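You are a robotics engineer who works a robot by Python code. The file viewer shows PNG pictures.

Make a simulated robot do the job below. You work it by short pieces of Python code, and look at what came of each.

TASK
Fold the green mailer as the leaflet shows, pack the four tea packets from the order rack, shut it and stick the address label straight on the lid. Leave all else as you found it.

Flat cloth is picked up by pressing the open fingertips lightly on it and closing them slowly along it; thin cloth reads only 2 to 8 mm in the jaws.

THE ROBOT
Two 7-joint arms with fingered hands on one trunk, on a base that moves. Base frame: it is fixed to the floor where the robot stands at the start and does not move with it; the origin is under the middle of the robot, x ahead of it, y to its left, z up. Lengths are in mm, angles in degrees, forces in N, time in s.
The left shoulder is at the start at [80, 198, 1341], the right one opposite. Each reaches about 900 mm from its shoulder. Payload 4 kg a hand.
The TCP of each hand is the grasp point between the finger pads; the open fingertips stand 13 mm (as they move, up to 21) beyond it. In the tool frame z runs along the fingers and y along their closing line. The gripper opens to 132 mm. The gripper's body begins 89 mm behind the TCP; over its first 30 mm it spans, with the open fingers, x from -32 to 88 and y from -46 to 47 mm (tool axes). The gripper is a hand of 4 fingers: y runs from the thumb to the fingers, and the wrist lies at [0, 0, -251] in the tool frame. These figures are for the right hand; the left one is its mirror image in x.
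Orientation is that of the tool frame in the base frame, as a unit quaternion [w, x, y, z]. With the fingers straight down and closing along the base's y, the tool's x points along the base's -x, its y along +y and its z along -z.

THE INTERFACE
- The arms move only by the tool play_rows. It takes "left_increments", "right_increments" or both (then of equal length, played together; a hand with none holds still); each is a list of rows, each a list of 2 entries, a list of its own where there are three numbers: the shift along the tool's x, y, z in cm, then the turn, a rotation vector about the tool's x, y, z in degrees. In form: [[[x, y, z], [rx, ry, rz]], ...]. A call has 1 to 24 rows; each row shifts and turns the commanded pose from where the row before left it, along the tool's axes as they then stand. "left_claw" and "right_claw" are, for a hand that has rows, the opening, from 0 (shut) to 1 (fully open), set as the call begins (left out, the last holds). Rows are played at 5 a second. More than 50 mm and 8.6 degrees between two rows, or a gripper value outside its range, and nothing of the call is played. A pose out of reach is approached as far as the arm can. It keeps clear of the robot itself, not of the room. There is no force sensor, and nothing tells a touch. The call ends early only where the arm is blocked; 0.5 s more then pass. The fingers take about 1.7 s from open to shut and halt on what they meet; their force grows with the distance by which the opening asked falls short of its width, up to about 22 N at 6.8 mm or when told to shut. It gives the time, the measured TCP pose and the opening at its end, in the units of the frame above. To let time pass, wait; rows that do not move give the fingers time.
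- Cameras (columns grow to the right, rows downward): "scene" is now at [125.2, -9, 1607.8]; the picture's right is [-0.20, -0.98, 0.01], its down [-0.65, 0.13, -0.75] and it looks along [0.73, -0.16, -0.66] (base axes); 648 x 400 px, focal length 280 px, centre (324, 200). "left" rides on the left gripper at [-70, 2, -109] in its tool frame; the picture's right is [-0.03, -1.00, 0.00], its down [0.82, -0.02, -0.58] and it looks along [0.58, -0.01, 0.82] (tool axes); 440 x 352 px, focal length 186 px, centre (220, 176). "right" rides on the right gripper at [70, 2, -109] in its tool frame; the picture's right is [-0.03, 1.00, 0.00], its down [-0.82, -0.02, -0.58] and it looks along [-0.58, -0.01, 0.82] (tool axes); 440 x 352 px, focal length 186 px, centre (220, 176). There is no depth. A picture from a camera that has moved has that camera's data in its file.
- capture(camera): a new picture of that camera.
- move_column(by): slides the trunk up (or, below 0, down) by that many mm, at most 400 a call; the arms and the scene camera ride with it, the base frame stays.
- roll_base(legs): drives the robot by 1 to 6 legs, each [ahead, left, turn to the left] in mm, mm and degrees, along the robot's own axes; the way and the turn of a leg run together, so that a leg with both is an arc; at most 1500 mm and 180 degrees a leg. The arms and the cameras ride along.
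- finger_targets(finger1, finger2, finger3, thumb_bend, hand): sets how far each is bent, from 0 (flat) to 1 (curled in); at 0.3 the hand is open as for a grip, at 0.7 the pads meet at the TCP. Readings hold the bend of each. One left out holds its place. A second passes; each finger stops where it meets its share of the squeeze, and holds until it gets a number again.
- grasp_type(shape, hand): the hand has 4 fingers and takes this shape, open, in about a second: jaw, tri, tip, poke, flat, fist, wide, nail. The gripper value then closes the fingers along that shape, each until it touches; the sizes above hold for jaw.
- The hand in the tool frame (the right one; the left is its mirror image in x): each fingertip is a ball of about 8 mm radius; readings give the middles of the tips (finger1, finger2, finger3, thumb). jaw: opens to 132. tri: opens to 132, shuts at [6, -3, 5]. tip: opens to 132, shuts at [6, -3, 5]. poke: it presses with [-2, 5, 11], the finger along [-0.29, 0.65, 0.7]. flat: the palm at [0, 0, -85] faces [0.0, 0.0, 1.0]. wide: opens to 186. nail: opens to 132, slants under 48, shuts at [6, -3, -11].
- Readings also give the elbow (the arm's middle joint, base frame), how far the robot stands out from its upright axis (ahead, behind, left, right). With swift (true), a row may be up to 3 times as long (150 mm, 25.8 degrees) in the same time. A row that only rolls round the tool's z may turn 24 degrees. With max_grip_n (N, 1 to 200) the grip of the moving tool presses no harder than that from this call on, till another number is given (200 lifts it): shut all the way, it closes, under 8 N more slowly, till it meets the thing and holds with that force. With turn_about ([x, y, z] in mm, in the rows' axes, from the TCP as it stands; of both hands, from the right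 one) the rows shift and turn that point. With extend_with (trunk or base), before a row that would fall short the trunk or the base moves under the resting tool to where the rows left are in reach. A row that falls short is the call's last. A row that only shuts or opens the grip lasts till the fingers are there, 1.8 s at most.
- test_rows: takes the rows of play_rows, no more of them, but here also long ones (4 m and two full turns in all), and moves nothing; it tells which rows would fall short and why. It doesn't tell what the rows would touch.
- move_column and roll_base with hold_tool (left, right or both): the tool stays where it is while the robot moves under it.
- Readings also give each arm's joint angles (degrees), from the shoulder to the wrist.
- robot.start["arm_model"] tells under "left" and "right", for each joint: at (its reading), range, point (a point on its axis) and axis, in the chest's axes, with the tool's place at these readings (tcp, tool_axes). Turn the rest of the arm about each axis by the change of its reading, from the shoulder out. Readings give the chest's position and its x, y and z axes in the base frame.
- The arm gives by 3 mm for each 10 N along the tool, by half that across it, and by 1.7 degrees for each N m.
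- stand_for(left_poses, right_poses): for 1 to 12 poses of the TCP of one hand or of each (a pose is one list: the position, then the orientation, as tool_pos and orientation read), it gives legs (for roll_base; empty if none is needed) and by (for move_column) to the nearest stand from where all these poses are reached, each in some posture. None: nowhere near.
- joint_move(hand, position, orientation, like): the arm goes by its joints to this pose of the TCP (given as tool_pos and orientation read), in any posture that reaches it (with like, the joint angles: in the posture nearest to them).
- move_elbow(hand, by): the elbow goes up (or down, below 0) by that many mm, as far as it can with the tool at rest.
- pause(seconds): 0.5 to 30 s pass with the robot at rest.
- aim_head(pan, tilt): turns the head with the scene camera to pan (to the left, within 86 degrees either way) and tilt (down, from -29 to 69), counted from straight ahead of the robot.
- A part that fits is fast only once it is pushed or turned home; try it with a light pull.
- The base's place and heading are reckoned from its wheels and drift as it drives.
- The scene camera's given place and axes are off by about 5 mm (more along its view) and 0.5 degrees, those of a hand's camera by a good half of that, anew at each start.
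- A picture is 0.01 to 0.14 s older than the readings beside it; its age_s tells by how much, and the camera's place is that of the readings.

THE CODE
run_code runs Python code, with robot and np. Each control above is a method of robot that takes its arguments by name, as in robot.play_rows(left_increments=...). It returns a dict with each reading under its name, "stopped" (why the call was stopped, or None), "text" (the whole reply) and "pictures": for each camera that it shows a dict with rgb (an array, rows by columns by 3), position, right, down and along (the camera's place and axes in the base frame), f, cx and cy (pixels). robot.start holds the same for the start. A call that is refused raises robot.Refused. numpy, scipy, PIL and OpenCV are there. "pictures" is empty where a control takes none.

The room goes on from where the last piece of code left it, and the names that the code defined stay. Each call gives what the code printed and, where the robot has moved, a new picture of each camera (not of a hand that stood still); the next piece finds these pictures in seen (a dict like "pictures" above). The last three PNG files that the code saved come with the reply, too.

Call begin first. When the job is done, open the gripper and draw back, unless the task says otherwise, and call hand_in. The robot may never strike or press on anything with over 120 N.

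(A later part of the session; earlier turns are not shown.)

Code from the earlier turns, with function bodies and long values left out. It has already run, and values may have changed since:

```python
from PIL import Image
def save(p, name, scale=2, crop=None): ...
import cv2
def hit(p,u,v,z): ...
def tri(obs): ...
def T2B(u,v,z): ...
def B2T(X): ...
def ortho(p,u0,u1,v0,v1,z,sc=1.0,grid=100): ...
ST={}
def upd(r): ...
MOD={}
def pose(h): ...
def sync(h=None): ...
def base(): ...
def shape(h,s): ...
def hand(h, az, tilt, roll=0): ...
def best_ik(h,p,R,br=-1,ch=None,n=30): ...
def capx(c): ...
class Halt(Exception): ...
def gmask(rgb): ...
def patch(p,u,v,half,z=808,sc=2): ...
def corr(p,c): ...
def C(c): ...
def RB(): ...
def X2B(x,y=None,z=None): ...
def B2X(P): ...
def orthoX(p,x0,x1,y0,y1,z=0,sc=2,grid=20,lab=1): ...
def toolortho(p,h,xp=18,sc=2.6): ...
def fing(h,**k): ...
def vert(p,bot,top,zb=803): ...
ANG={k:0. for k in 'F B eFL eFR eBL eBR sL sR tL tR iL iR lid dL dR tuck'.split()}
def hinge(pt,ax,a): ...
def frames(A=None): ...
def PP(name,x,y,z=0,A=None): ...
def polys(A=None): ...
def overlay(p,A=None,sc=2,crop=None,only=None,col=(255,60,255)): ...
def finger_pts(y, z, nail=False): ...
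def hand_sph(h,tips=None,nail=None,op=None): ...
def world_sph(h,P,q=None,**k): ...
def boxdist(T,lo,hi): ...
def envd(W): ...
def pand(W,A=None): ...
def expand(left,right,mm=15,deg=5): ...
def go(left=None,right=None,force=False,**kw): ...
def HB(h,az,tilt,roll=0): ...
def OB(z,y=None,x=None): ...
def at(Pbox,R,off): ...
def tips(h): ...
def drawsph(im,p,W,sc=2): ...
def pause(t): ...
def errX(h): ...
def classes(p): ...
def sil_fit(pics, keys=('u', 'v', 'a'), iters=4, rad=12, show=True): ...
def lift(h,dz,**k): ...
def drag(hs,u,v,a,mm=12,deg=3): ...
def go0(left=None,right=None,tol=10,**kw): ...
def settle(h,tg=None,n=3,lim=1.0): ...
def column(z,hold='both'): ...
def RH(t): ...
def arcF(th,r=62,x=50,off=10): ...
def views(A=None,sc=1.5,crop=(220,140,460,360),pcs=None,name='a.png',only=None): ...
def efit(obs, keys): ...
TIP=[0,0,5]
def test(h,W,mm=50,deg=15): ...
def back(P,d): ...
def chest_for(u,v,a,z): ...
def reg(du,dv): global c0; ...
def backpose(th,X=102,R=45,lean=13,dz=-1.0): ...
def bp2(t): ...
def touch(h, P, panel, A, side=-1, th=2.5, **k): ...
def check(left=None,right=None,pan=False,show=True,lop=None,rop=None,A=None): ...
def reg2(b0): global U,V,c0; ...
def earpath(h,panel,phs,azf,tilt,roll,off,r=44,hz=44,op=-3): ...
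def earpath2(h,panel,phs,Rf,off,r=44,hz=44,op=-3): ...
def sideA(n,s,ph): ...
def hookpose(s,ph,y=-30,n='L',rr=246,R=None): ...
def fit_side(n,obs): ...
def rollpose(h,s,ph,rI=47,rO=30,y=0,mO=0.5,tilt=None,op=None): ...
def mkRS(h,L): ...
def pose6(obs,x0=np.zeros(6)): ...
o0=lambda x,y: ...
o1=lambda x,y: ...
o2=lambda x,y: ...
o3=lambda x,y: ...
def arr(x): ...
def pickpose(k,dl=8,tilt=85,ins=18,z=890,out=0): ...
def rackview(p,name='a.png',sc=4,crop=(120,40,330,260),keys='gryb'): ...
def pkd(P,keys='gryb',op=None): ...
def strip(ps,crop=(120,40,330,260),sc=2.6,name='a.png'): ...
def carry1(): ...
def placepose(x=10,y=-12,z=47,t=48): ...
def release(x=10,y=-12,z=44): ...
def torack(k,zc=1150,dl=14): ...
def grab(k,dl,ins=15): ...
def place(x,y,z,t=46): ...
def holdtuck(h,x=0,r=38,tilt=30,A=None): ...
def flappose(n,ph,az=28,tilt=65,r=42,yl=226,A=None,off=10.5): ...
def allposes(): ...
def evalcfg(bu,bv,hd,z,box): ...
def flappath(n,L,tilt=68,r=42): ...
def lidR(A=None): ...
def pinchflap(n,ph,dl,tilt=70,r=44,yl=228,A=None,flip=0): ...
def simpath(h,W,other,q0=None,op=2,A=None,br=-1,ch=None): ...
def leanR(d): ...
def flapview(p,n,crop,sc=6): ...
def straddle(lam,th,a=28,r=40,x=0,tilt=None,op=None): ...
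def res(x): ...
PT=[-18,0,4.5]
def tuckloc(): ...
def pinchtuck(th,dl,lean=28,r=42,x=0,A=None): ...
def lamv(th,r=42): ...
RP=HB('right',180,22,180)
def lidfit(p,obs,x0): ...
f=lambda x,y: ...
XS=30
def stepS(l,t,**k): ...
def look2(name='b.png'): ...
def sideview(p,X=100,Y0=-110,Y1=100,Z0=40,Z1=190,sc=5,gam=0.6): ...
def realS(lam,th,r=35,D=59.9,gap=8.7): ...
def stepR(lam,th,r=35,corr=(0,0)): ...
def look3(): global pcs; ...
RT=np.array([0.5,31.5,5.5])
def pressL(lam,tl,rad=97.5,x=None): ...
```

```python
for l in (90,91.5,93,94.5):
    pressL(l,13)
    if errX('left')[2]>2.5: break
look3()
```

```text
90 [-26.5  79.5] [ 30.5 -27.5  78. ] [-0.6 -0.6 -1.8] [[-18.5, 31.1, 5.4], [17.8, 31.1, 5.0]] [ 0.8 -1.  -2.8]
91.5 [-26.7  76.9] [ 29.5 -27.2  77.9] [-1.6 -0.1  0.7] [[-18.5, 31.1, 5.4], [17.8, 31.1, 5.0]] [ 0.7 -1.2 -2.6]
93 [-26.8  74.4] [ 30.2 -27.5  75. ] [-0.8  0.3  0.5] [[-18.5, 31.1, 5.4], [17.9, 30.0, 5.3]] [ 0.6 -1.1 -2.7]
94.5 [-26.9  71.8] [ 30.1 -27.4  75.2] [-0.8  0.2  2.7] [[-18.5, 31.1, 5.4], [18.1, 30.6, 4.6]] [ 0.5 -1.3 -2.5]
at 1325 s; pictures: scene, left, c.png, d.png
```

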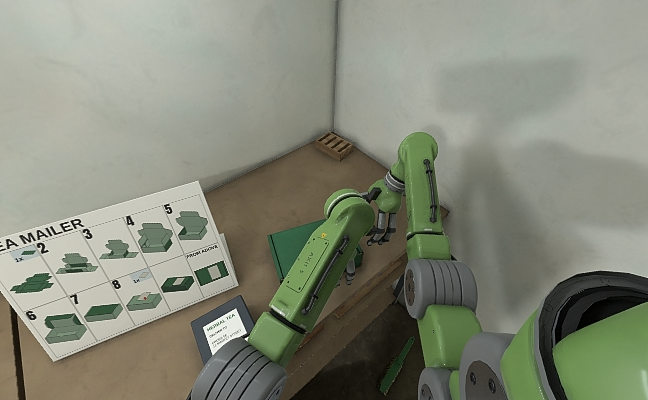

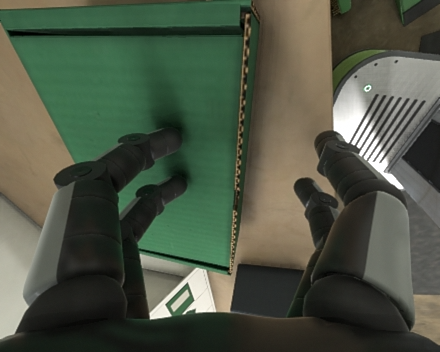

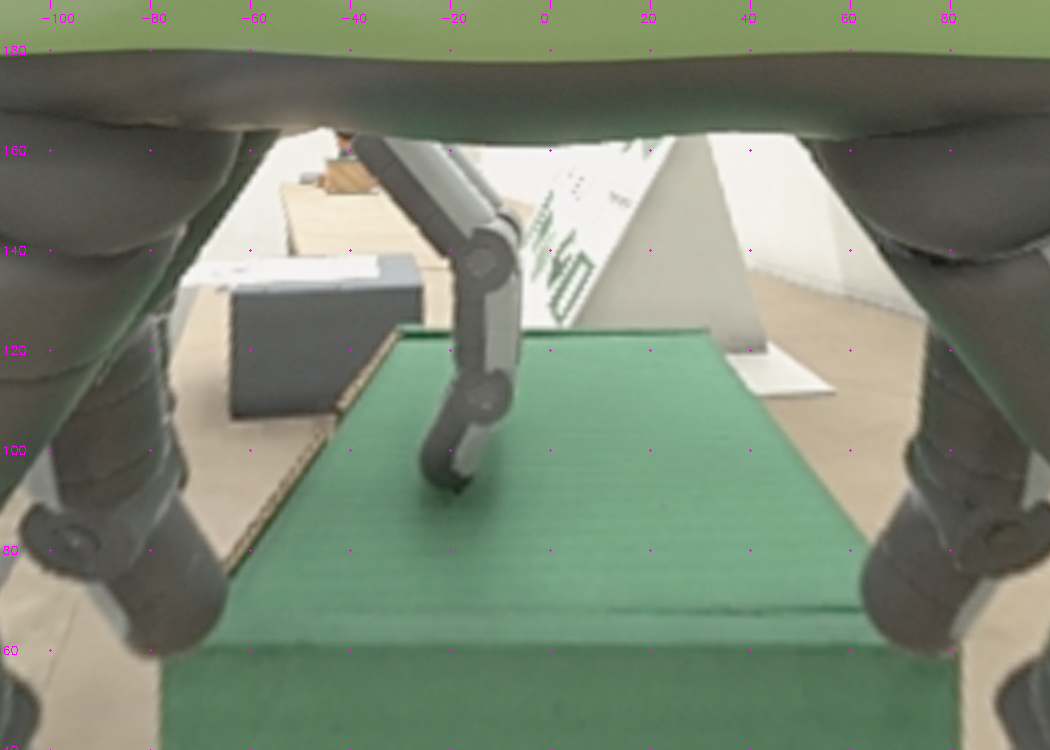

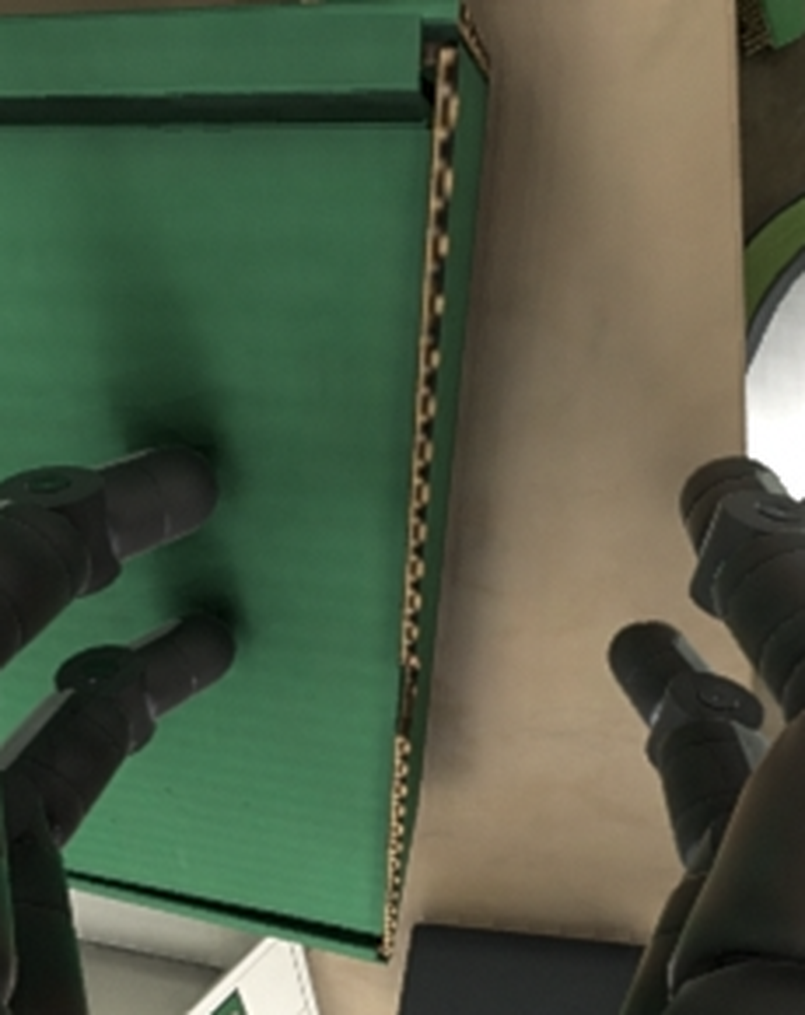

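```python
pressL(95.5,13); pause(2)
for l in (92,89,86,80): pressL(l,13)
pause(2); look3()
```

```text
95.5 [-26.9  70.1] [ 31.  -27.3  75.1] [0.1 0.3 4.3] [[-18.5, 31.1, 5.4], [18.1, 30.6, 4.6]] [ 0.4 -1.4 -2.4]
92 [-26.7  76.1] [ 30.5 -27.2  75.3] [-0.4  0.3 -1.2] [[-18.5, 31.1, 5.4], [18.1, 30.6, 4.6]] [-0.4 -0.3 -2.5]
89 [-26.3  81.2] [ 30.8 -29.6  80.6] [ 0.1 -1.8 -0.9] [[-18.4, 30.3, 4.7], [18.4, 30.0, 4.9]] [-0.6 -0.5 -2.2]
86 [-25.7  86.3] [ 29.9 -27.4  85.7] [-0.9 -0.2 -0.9] [[-18.4, 30.3, 4.7], [18.4, 30.0, 4.9]] [-0.6 -0.5 -2.2]
80 [-23.5  96.3] [ 30.8 -24.5  95.7] [ 0.   0.5 -0.9] [[-18.4, 30.3, 4.7], [18.4, 30.0, 4.9]] [-0.7 -0.6 -2.2]
at 1333 s; pictures: scene, left, c.png, d.png
```

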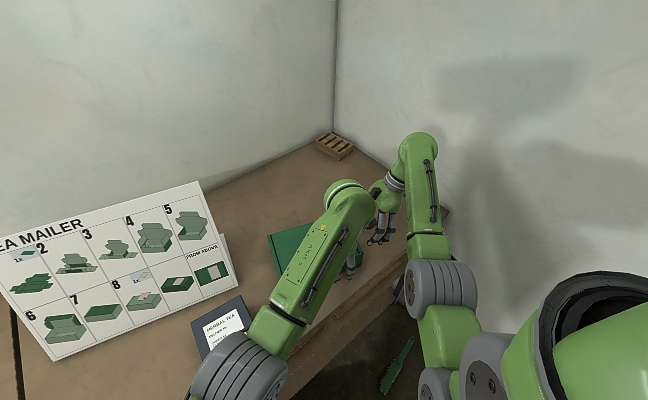

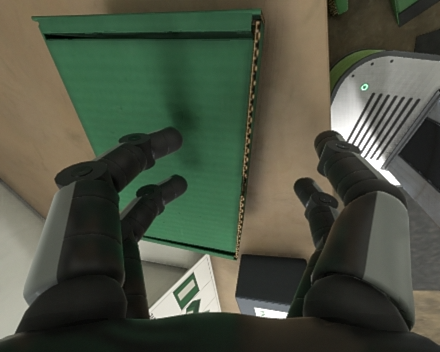

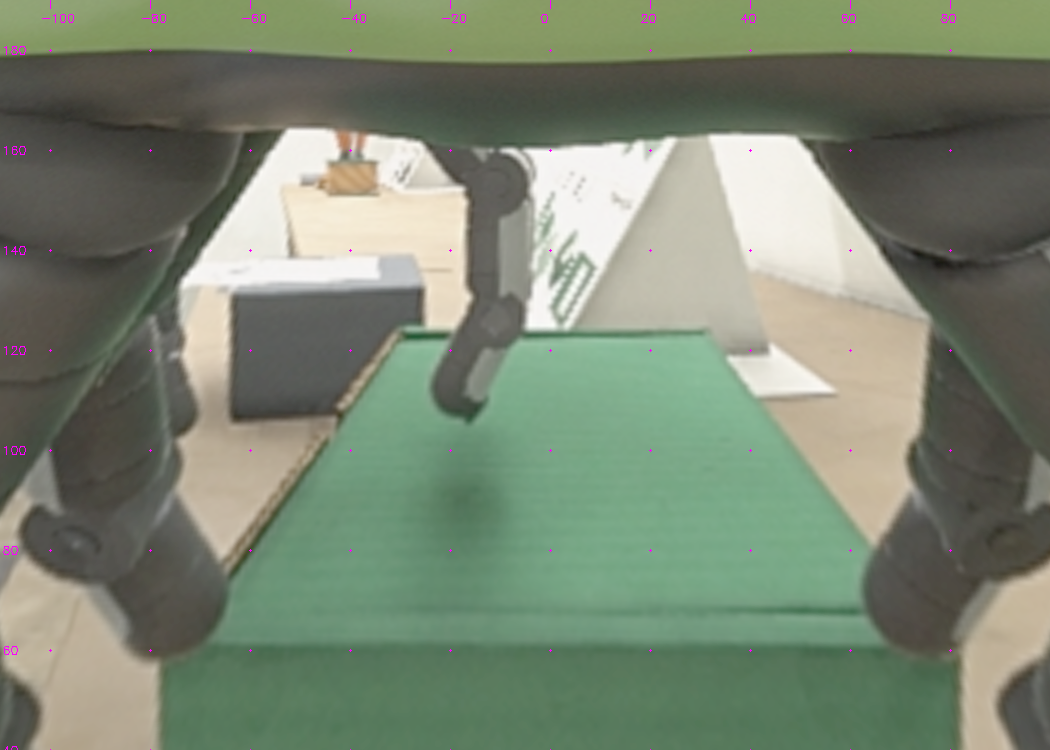

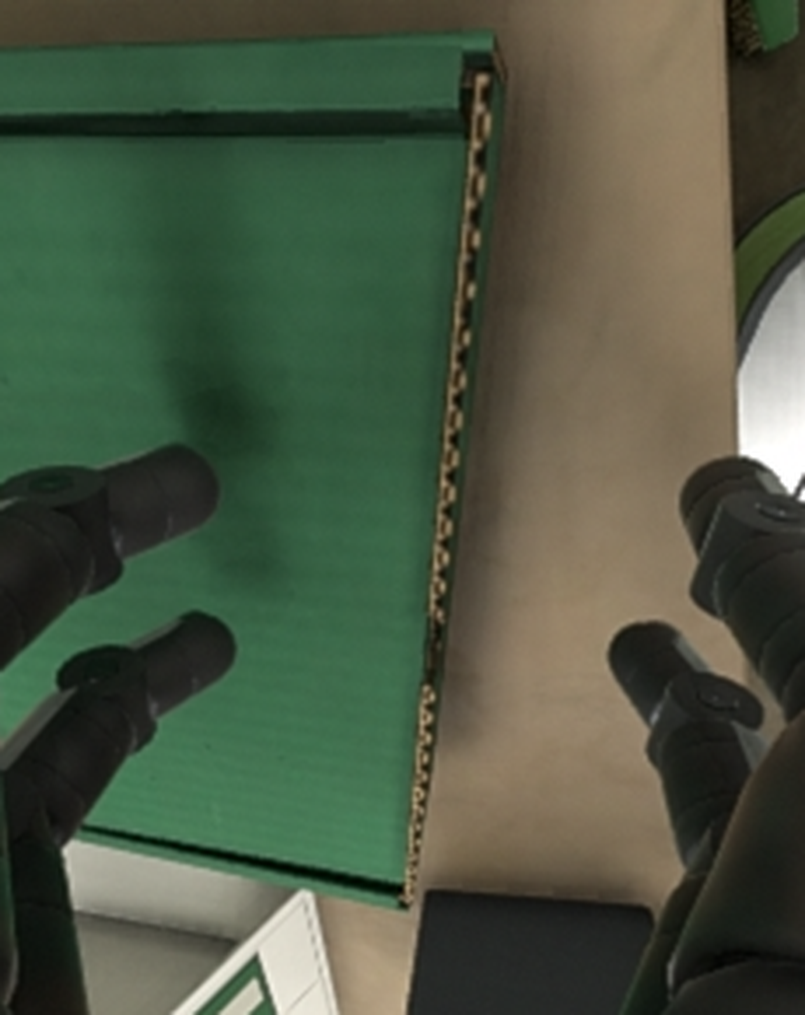

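```python
ANG.update(lid=93,tuck=89,dL=90,dR=90)
go(left=at([30,-40,170],HB('left',90,15,90),TIP),right=at([190,0,150],RP,PT),mm=20,deg=5,tol=None,force=True,quiet=True)
shape('left','jaw')
print(ST['left_joints'] if 'left_joints' in ST else ST.keys())
```

```text
dict_keys(['stopped', 'time', 'left_tool_pos', 'left_orientation', 'left_opening', 'left_shape', 'left_bend', 'left_fingertips', 'left_joint angles', 'left_elbow', 'right_tool_pos', 'right_orientation', 'right_opening', 'right_shape', 'right_bend', 'right_fingertips', 'right_joint angles', 'right_elbow', 'trunk travel left (down, up)', 'robot x, y, heading', 'stands out', 'chest position', 'chest axes', 'head pan, tilt', 'left hand out of reach, approached as far as the arm can', "left joints allow a turn about the tool's z of", "right joints allow a turn about the tool's z of", 'right hand out of reach, approached as far as the arm can', 'stopped in row 7 (right hand)', 'stopped in row 2 (right hand)', 'stopped in row 6 (right hand)', 'stopped in row 4 (left hand)', 'stopped in row 4 (right hand)', 'stopped in row 18 (right hand)', 'stopped in row 9 (right hand)', 'stopped in row 16 (left hand)', 'stopped in row 1 (left hand)', 'stopped in leg 1'])
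at 1335 s; pictures: scene, right, left
```

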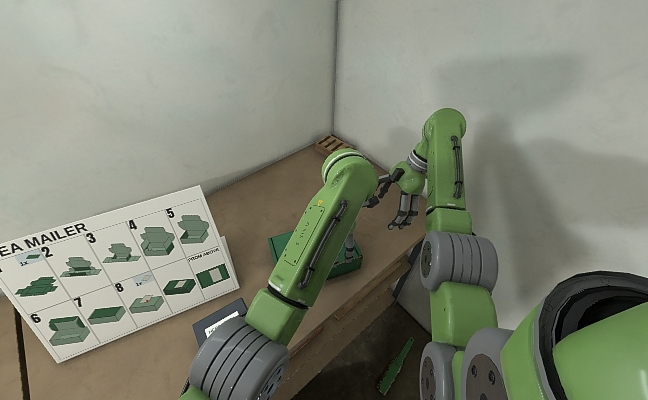

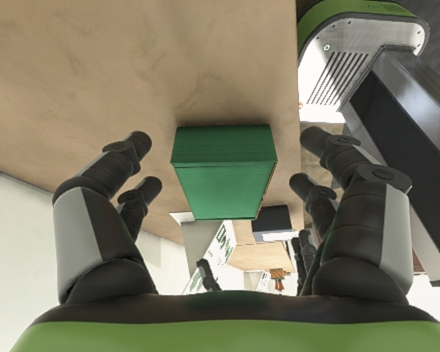

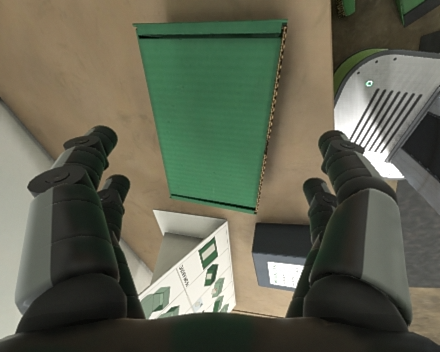

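```python
print(ST['left_joint angles'],ST['right_joint angles'],ST['chest position'],base())
print(B2T(pose('left')[0]))
W=[(T2B(520,30,1010),hand('left',80,15,90)),(T2B(440,20,1000),hand('left',90,15,90))]
simpath('left',[pose('left')]+W,pose('right'),q0=ST['left_joint angles'],op=132); test('left',W)
```

```text
[-45.6, 8.5, 73.1, 34.4, 37.6, -134.6, 95.1] [24.6, 14.3, 71.0, 21.0, 87.4, -154.7, -136.0] [281.0, -145.2, 1276.7] [ 368.91 -303.85   65.25]
[700.28  89.36 977.8 ]
  err 12 {} [-44, 9, 72, 34, 38, -134, 94] [-44, -43, 95, 78, 59, -164, 124] [-40, -64, 95, 97, 59, -164, 130]
left hand would fall short: row 4, 5 (row 4: joint 3, 6 at its end (1 is at the shoulder); short by 35.0 mm and 2.0 degrees; the last pose is in reach with the trunk moved by 50.0 mm; with extend_with the robot looks for a place from which the rows are in reach)
at 1335 s; pictures: scene
```

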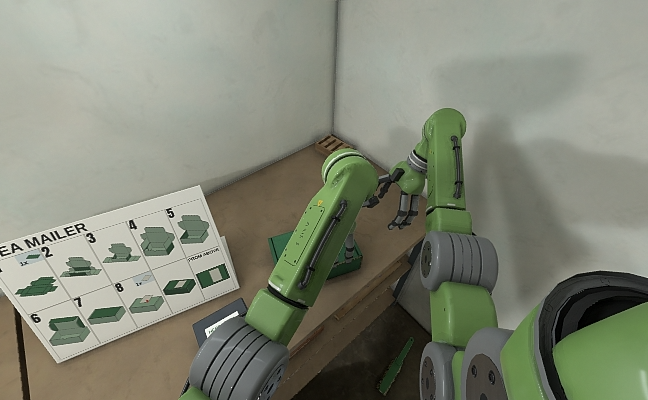

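```python
for W in ([(T2B(600,50,980),hand('left',80,20,90)),(T2B(490,40,960),hand('left',90,25,90))],
          [(T2B(600,50,980),hand('left',70,25,90)),(T2B(490,60,960),hand('left',60,30,90))],
          [(T2B(600,50,980),hand('left',70,25,90)),(T2B(500,60,950),hand('left',70,35,90))]):
    simpath('left',[pose('left')]+W,pose('right'),q0=ST['left_joint angles'],op=132); test('left',W)
print(ST['trunk travel left (down, up)'],ST['stands out'])
```

```text
err 0 {'disp': 44} [-44, 9, 72, 34, 38, -134, 94] [-48, -26, 94, 52, 36, -141, 110] [-49, -55, 93, 81, 30, -141, 118]
every row is in reach
  err 0 {'disp': 31} [-44, 9, 72, 34, 38, -134, 94] [-50, -30, 89, 64, 29, -135, 96] [-40, -58, 79, 102, 24, -120, 70]
every row is in reach
  err 0 {'disp': 19} [-44, 9, 72, 34, 38, -134, 94] [-50, -30, 89, 64, 29, -135, 96] [-48, -56, 77, 98, 12, -117, 84]
every row is in reach
[-686.0, 154.0] [629.0, 275.0, 299.0, 470.0]
at 1335 s; pictures: scene
```

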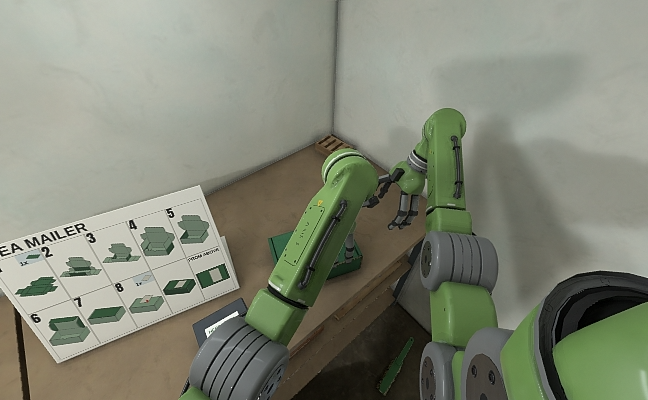

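```python
go(left=(T2B(600,50,980),hand('left',80,20,90)),mm=25,deg=6,tol=None,force=True,quiet=True); pl1=C('left')
go(left=(T2B(515,45,965),hand('left',88,24,90)),mm=20,deg=6,tol=None,force=True,quiet=True); pl2=C('left')
save(pl1,'a.png',3); save(pl2,'b.png',3); print(ST['left_joint angles'])
```

```text
[-50.4, -47.8, 96.6, 73.5, 34.4, -148.0, 120.7]
at 1338 s; pictures: scene, left, a.png, b.png
```

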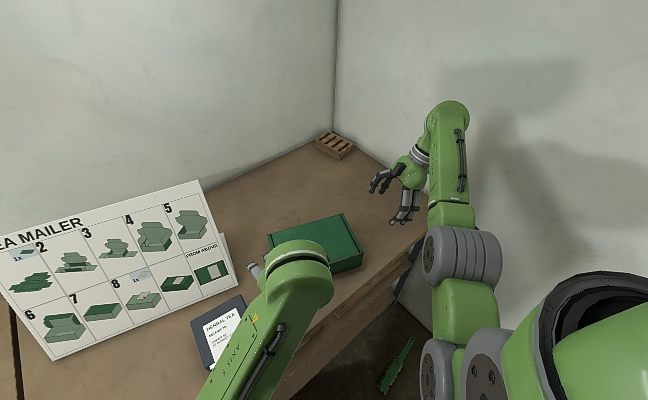

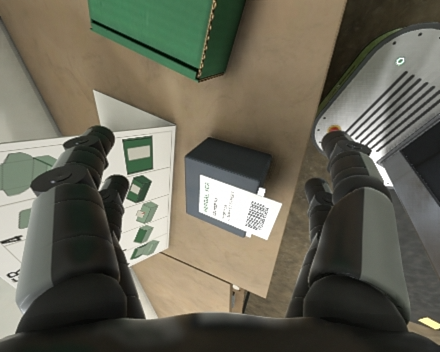

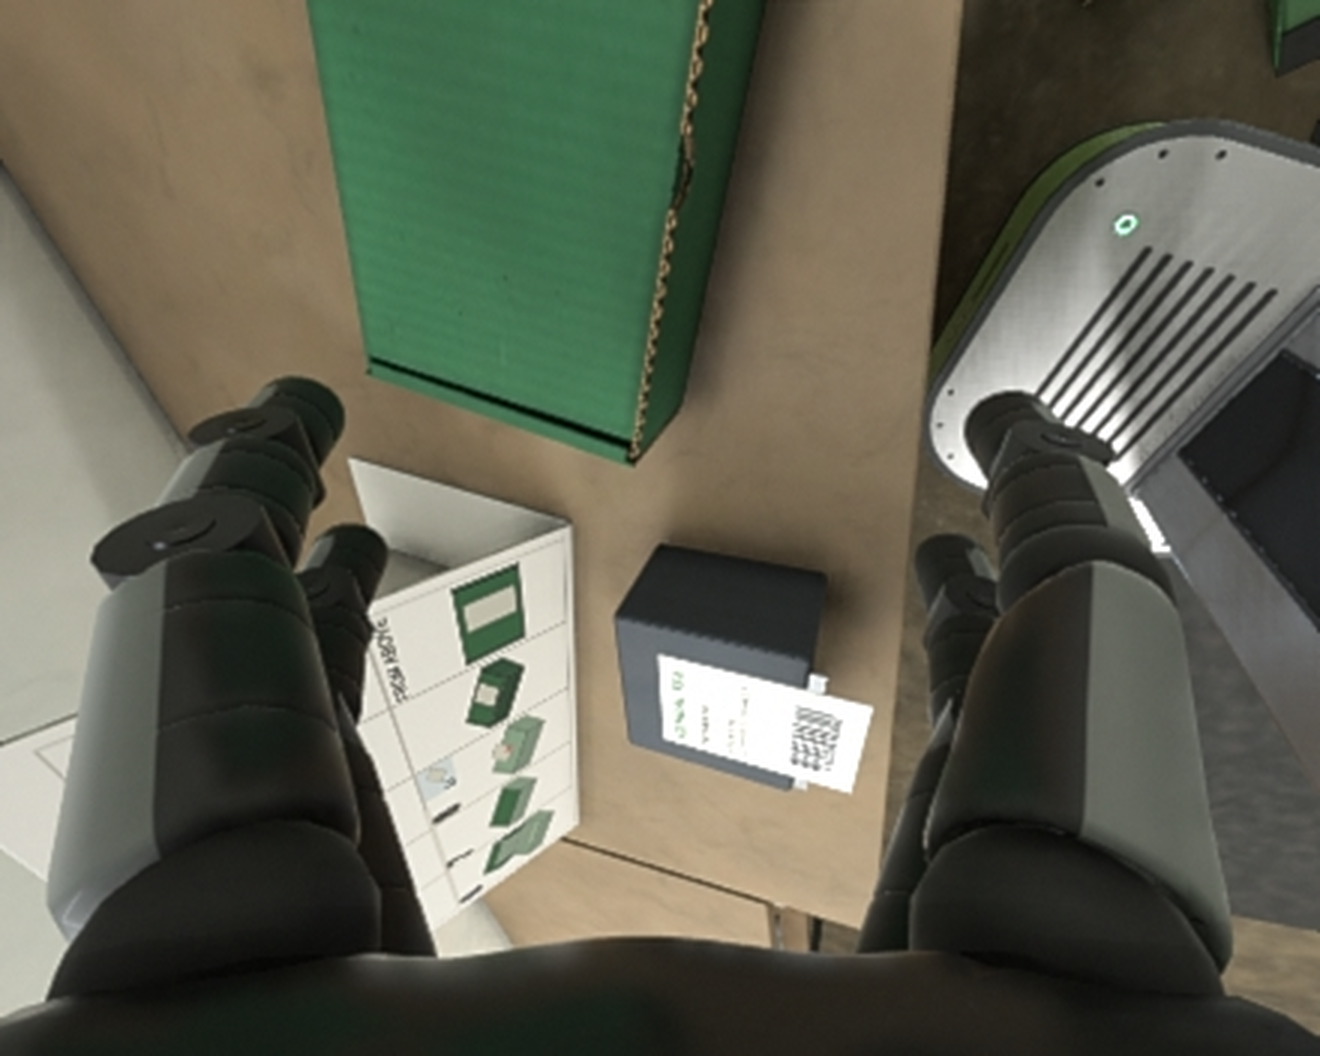

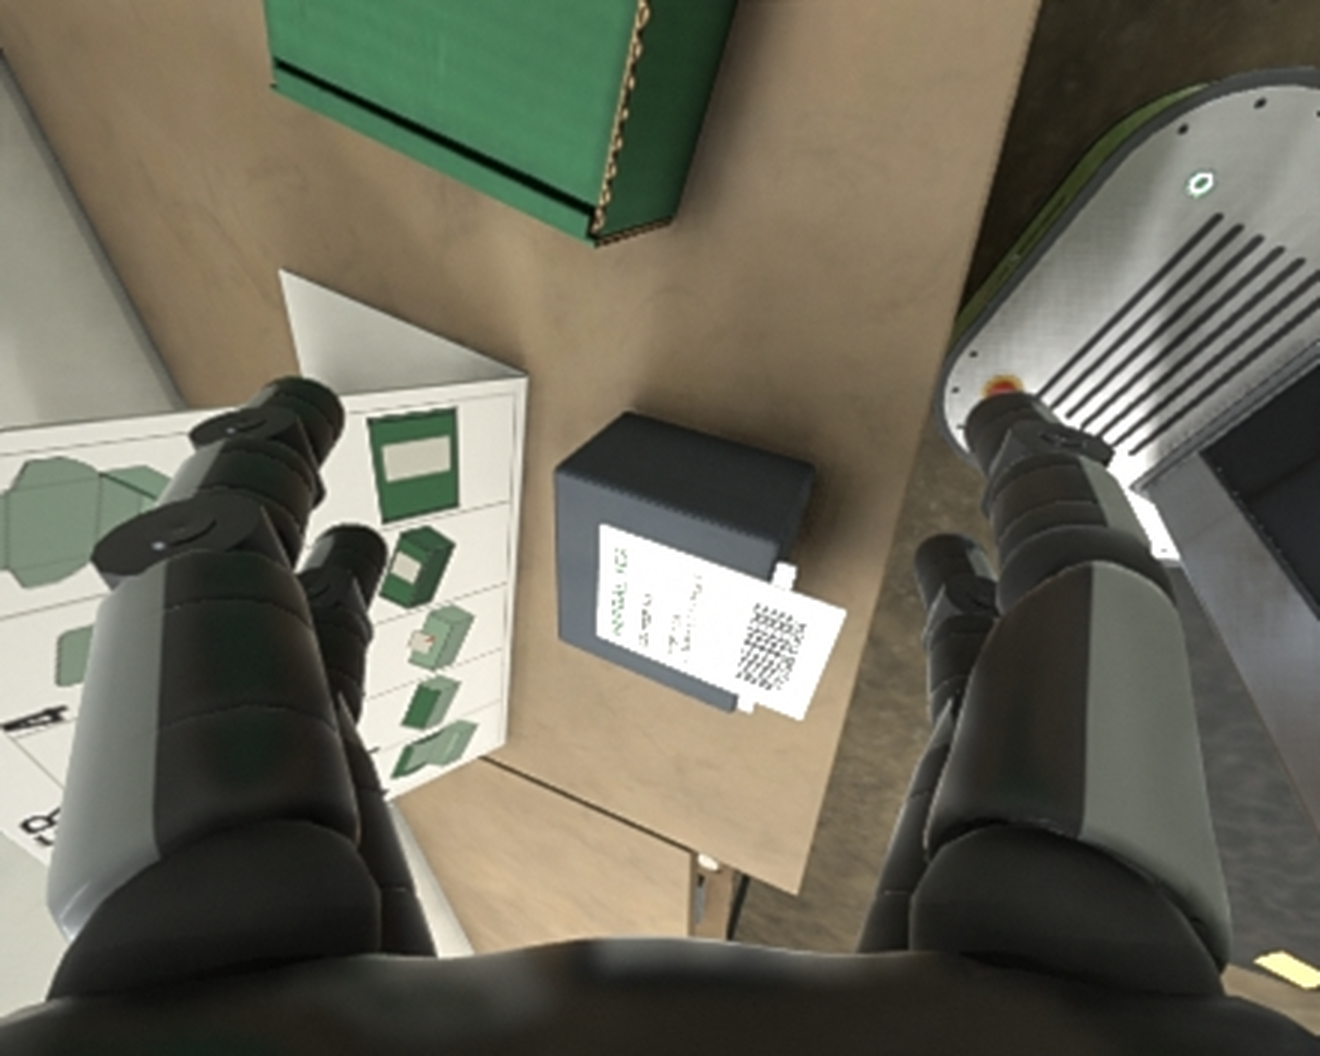

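```python
c1=np.array([(659,655),(664,743),(873,706),(853,793)])/3; c2=np.array([(601,524),(597,638),(846,611),(802,718)])/3
for a,b in zip(c1,c2):
    r=tri([(pl1,*a),(pl2,*b)]); P=r[0] if isinstance(r,tuple) else r; print(np.round(B2T(P),1), r[1] if isinstance(r,tuple) else '', np.round(B2T(hit(pl2,*b,878)),1))
ps=C('scene')
Image.fromarray(ortho(pl2,300,480,-30,170,878,4)).save('a.png')
save(pl2,'b.png',10,(110,125,180,250))
save(ps,'c.png',8,(115,240,245,325))
```

```text
[444.  111.1 884.1] [[-0.2, 0.1], [0.3, -0.1]] [438.8 115.4 878. ]
[373.9 117.1 890. ] [[-0.1, 0.1], [0.2, -0.1]] [358.7 125.7 878. ]
[423.9   0.6 876.9] [[-0.3, -0.0], [0.4, 0.1]] [424.9   1.  878. ]
[358.7   8.4 885.1] [[-0.7, 0.0], [0.8, 0.1]] [349.1   9.9 878. ]
at 1338 s; pictures: a.png, b.png, c.png
```

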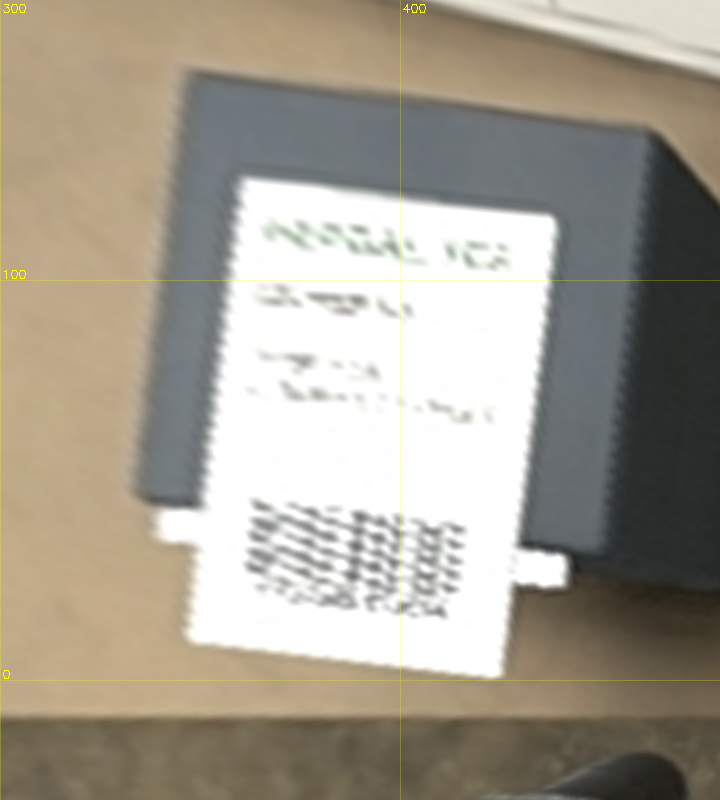

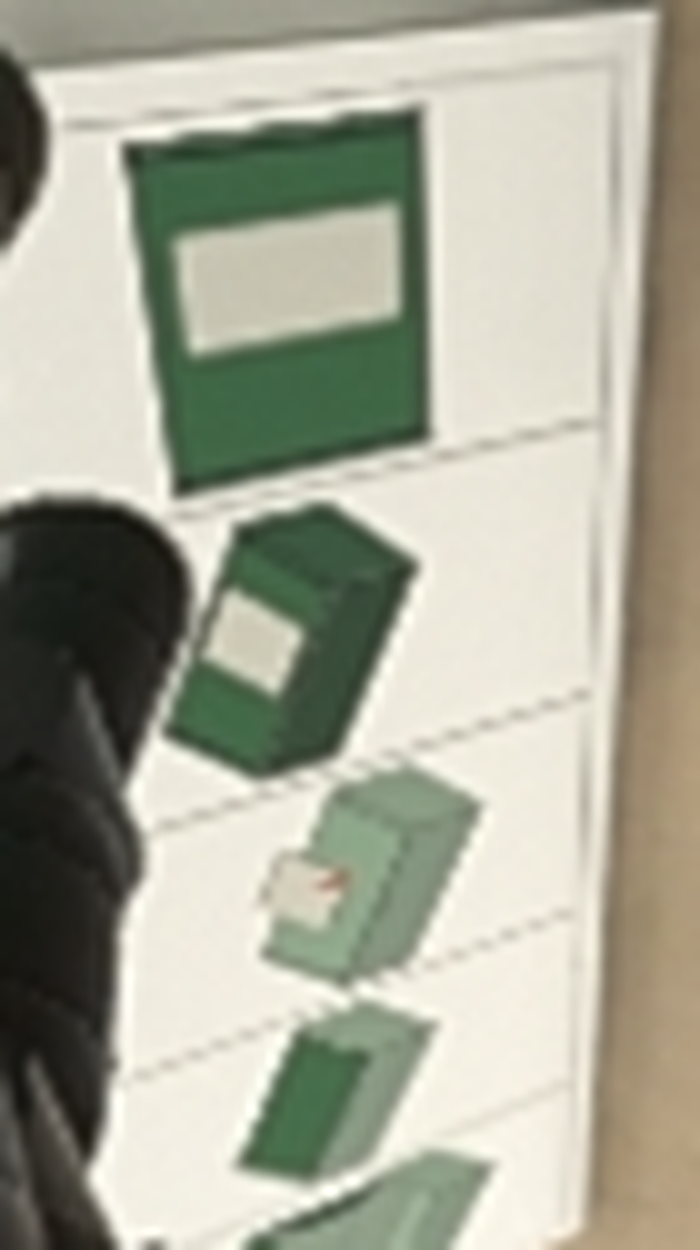

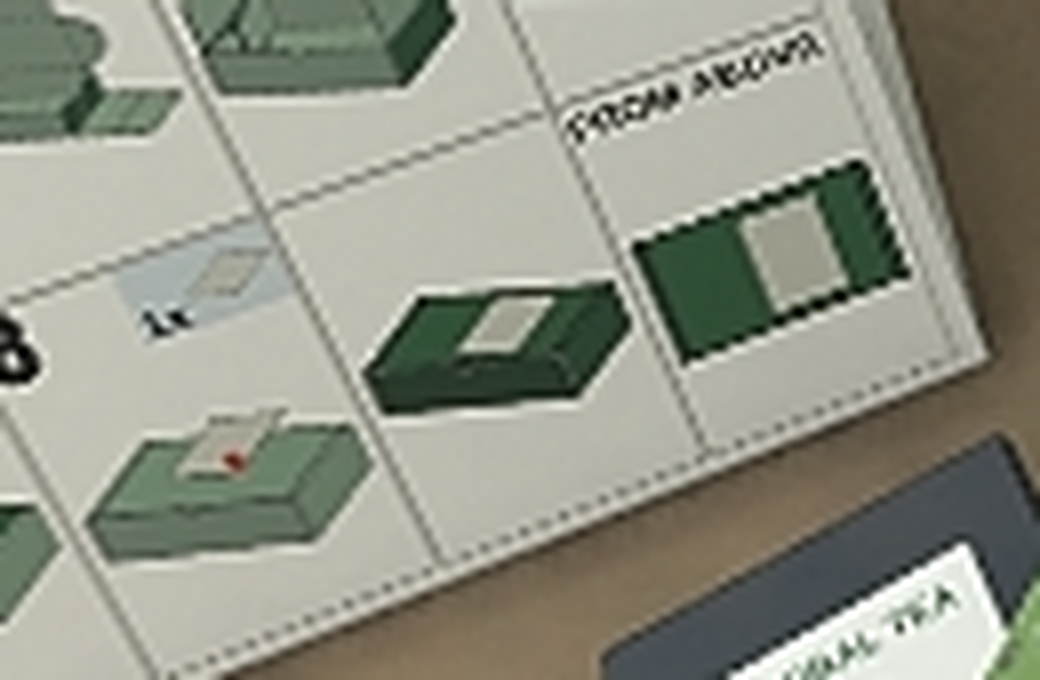

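```python
ims=[]
for pan,tl in ((75,55),(-80,60)):
    upd(robot.aim_head(pan=pan,tilt=tl)); ims.append(C('scene'))
upd(robot.aim_head(pan=-15,tilt=48))
Image.fromarray(np.hstack([i['rgb'] for i in ims])).resize((1944,600)).save('a.png'); fl=ims
```

```text
at 1345 s; pictures: scene, a.png
```

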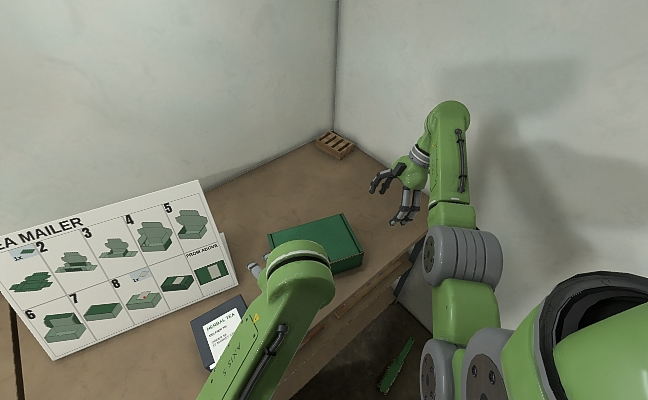

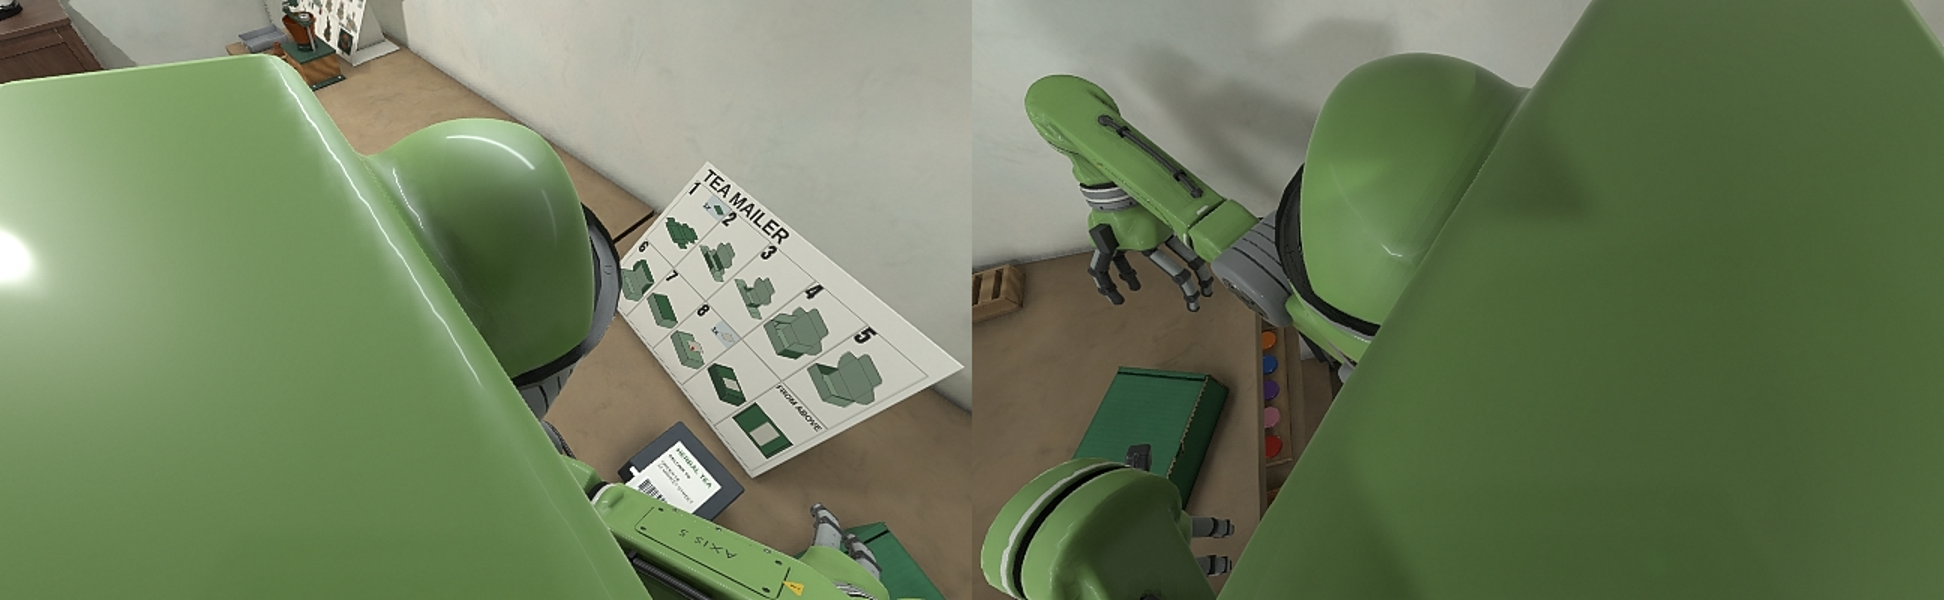

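```python
print('start',B2T(np.array([0,0,0.])),B2T(np.array([100,0,0.])))
def PK(h,ro,tl=88): return (T2B(388,14,882),hand(h,84,tl,ro))
def PL(h,ro,tl=68): return at([20,-46,100],HB(h,90,tl,ro),TIP)
for b in ((369,-560,90,1300),(369,-620,70,1300),(300,-560,65,1300),(250,-560,90,1300),(369,-450,65,1350)):
    ch=chest_for(*b); print(b)
    for h in ('left','right'):
        for ro in (90,-90):
            f=lambda P:(lambda q: None if q is None else np.round(q).astype(int).tolist())(best_ik(h,*P,-1,ch,n=12))
            print('  ',h,ro,'pick',f(PK(h,ro)),'place',f(PL(h,ro)))
print(MOD['left']['rng'].tolist())
```

```text
start [  55.26 -349.46    0.  ] [ 134.01 -287.83    0.  ]
(369, -560, 90, 1300)
   left 90 pick [-39, -4, 0, 88, -87, -38, 109] place [-52, 47, -6, 40, -53, -39, 82]
   left -90 pick [-39, -7, 6, 84, -87, -38, -70] place [-52, 44, 1, 35, -54, -38, -97]
   right 90 pick [-40, -14, 23, 72, -82, -54, -65] place [8, -9, 19, 92, -10, -42, -148]
   right -90 pick [-40, -1, -5, 90, -79, -54, 111] place [8, 5, -9, 108, -8, -44, 32]
(369, -620, 70, 1300)
   left 90 pick [-13, -16, 16, 83, -94, -32, 112] place [-30, 31, 9, 49, -42, -41, 70]
   left -90 pick [-13, -4, -9, 97, -90, -31, -72] place [-30, 27, 17, 42, -45, -39, -108]
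   right 90 pick [-50, 22, -7, 63, -92, -43, -61] place [-16, 9, 35, 46, -28, -32, -133]
   right -90 pick [-50, 17, 4, 56, -93, -44, 120] place [-17, 13, 24, 55, -24, -34, 45]
(300, -560, 65, 1300)
   left 90 pick [-27, -12, 0, 95, -80, -54, 112] place [-35, 31, 9, 47, -47, -50, 82]
   left -90 pick [-27, -11, -1, 95, -80, -54, -68] place [-35, 38, -6, 57, -45, -51, -100]
   right 90 pick [-49, -1, 14, 68, -92, -36, -66] place [-12, -6, 68, 19, -24, -17, -145]
   right -90 pick [-49, -8, 30, 56, -97, -37, 120] place [-12, 1, 37, 55, -9, -30, 25]
(250, -560, 90, 1300)
   left 90 pick [-52, -5, 42, 35, -89, -56, 128] place None
   left -90 pick [-52, 15, -7, 74, -82, -54, -65] place None
   right 90 pick [-19, -26, 25, 81, -99, -30, -63] place [26, -25, 74, 36, 22, -21, 167]
   right -90 pick [-19, -16, 5, 93, -94, -29, 111] place [26, 3, 7, 92, 19, -40, 1]
(369, -450, 65, 1350)
   left 90 pick [-44, -22, -10, 102, -77, -75, 133] place [-43, 16, -7, 82, -44, -61, 86]
   left -90 pick [-44, -28, 1, 96, -77, -75, -46] place [-43, 1, 27, 60, -47, -59, -90]
   right 90 pick [-70, -19, 43, 40, -90, -63, -43] place [-20, -23, 41, 71, -28, -29, -135]
   right -90 pick [-70, -9, 18, 63, -86, -61, 129] place [-20, -14, 21, 85, -22, -33, 42]
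[[-107.0, 107.0], [-66.0, 124.0], [-26.0, 95.0], [2.0, 147.0], [-164.0, 164.0], [-164.0, 164.0], [-172.0, 172.0]]
at 1345 s; pictures: none, as the robot has not moved
```

```python
pr=C('right')
ims=[ortho(p,-700,1200,-1500,200,0,0.36) for p in (pl1,pr)]
b=base(); t=np.radians(b[2]); f=np.array([np.cos(t),np.sin(t)]); l=np.array([-f[1],f[0]])
for im in ims:
    for d,col in ((0,(255,0,255)),(-280,(0,255,255))):
        pts=np.array([b[:2]+f*(d+a)+l*c for a,c in ((275,250),(275,-250),(-275,-250),(-275,250))])
        cv2.polylines(im,[np.c_[(pts[:,0]+700)*0.36,(200-pts[:,1])*0.36].astype(np.int32)],True,col,1)
Image.fromarray(np.hstack(ims)).save('a.png'); save(pr,'b.png',2)
```

```text
at 1345 s; pictures: a.png, b.png
```

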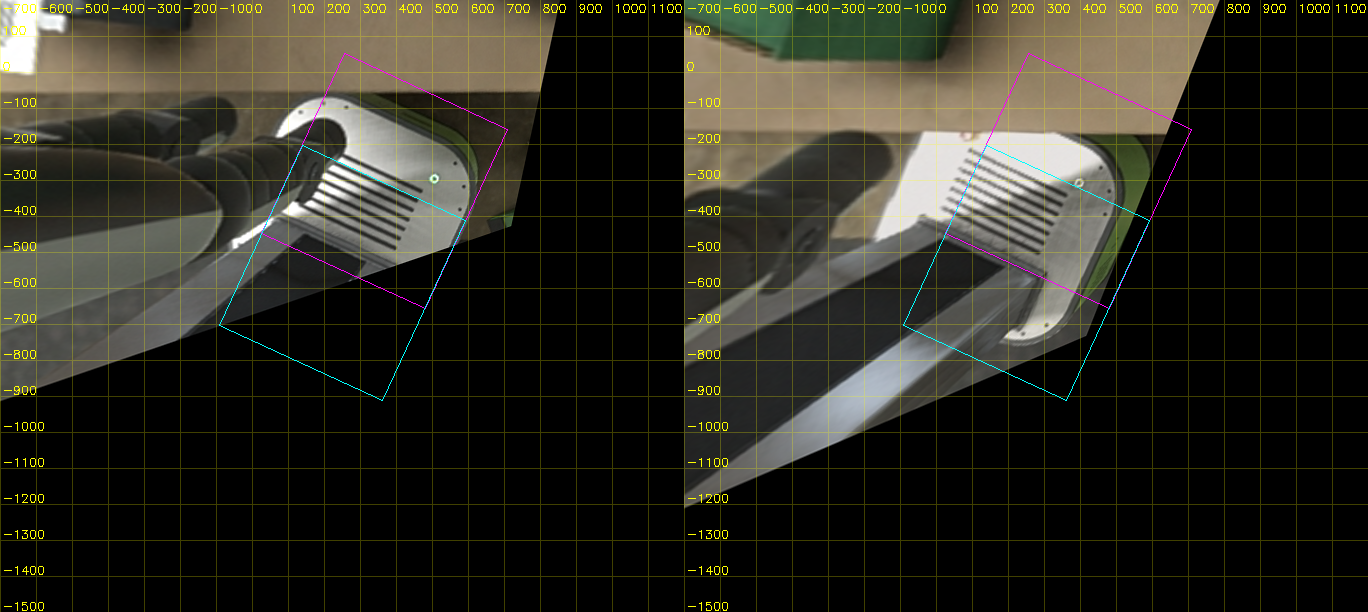

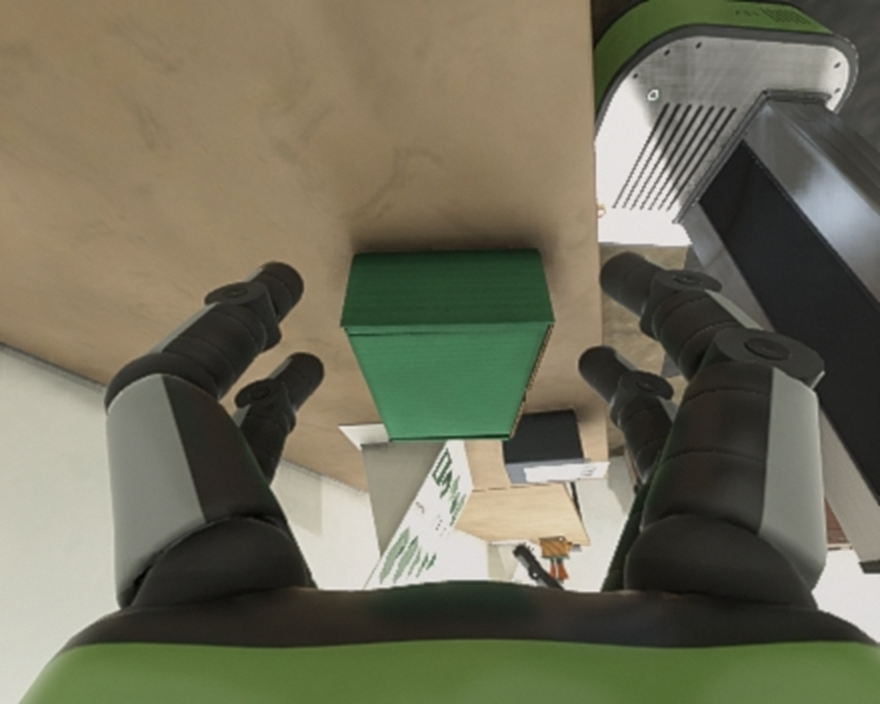

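```python
for W in ([(T2B(900,-20,1000),hand('right',180,25,180)),(T2B(900,-110,1000),hand('right',200,25,180))],[(T2B(900,-20,1000),hand('right',180,25,180)),(T2B(900,-110,960),hand('right',215,20,180))]):
    simpath('right',[pose('right')]+W,pose('left'),q0=ST['right_joint angles'],op=100); test('right',W)
```

```text
err 80 {} [24, 17, 72, 18, 88, -156, -134] [31, 9, 95, 2, 92, -164, -154] [35, 7, 95, 2, 81, -164, -172]
right hand would fall short: row 2, 3, 4, 5 (row 2: joint 4, 6 at its end (1 is at the shoulder); short by 18.0 mm and 3.0 degrees; the last pose is in reach with the trunk moved by 150.0 mm; with extend_with the robot looks for a place from which the rows are in reach)
  err 92 {} [24, 17, 72, 18, 88, -156, -134] [31, 9, 95, 2, 92, -164, -154] [28, 4, 95, 2, 74, -164, -172]
right hand would fall short: row 2, 3, 4, 5, 6 (row 2: joint 4, 6 at its end (1 is at the shoulder); short by 18.0 mm and 3.0 degrees; the last pose is in reach with the trunk moved by 100.0 mm; with extend_with the robot looks for a place from which the rows are in reach)
at 1345 s; pictures: scene
```

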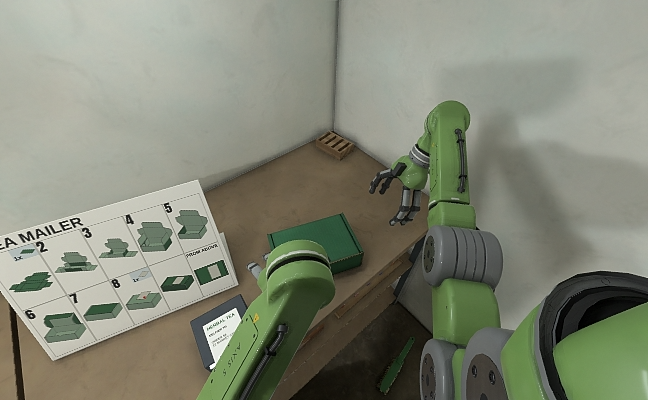

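```python
upd(robot.move_column(by=120)); sync()
W=[(T2B(850,0,1010),hand('right',175,15,180)),(T2B(830,-100,970),hand('right',200,12,180))]
simpath('right',[pose('right')]+W,pose('left'),q0=ST['right_joint angles'],op=100); test('right',W); check(right=W)
```

```text
err 14 {} [24, 17, 73, 17, 88, -156, -134] [23, -7, 80, 35, 84, -161, -146] [26, -30, 84, 53, 78, -164, -172]
right hand would fall short: row 5 (row 5: joint 6, 7 at its end (1 is at the shoulder); short by 14.0 mm and 3.0 degrees; another posture of the arm reaches the last pose; with extend_with the robot looks for a place from which the rows are in reach)
check {} ik {'right': 14.3} {'right': [26, -30, 84, 53, 78, -164, -172]}
at 1347 s; pictures: scene, right, left
```

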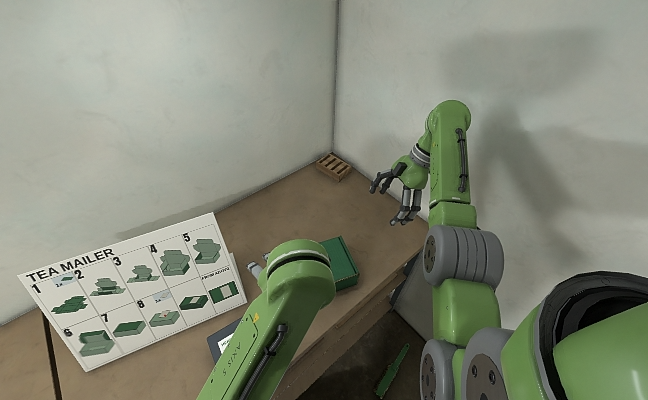

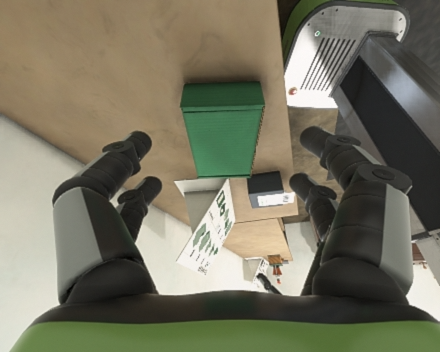

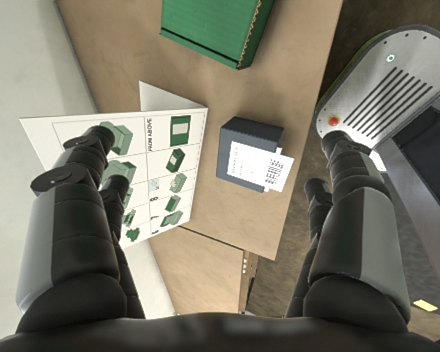

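```python
pl3=C('left')
W=[(T2B(850,0,1010),hand('right',175,12,180)),(T2B(835,-85,970),hand('right',193,6,180))]
go(right=W,mm=25,deg=6,tol=None,quiet=True); pr=C('right')
im=ortho(pr,-700,1200,-1500,200,0,0.45)
for d,col in ((0,(255,0,255)),(-280,(0,255,255))):
    pts=np.array([b[:2]+f*(d+a)+l*c for a,c in ((275,250),(275,-250),(-275,-250),(-275,250))])
    cv2.polylines(im,[np.c_[(pts[:,0]+700)*0.45,(200-pts[:,1])*0.45].astype(np.int32)],True,col,1)
Image.fromarray(im).save('a.png'); save(pr,'b.png',2.5)
```

```text
at 1349 s; pictures: scene, right, a.png, b.png
```

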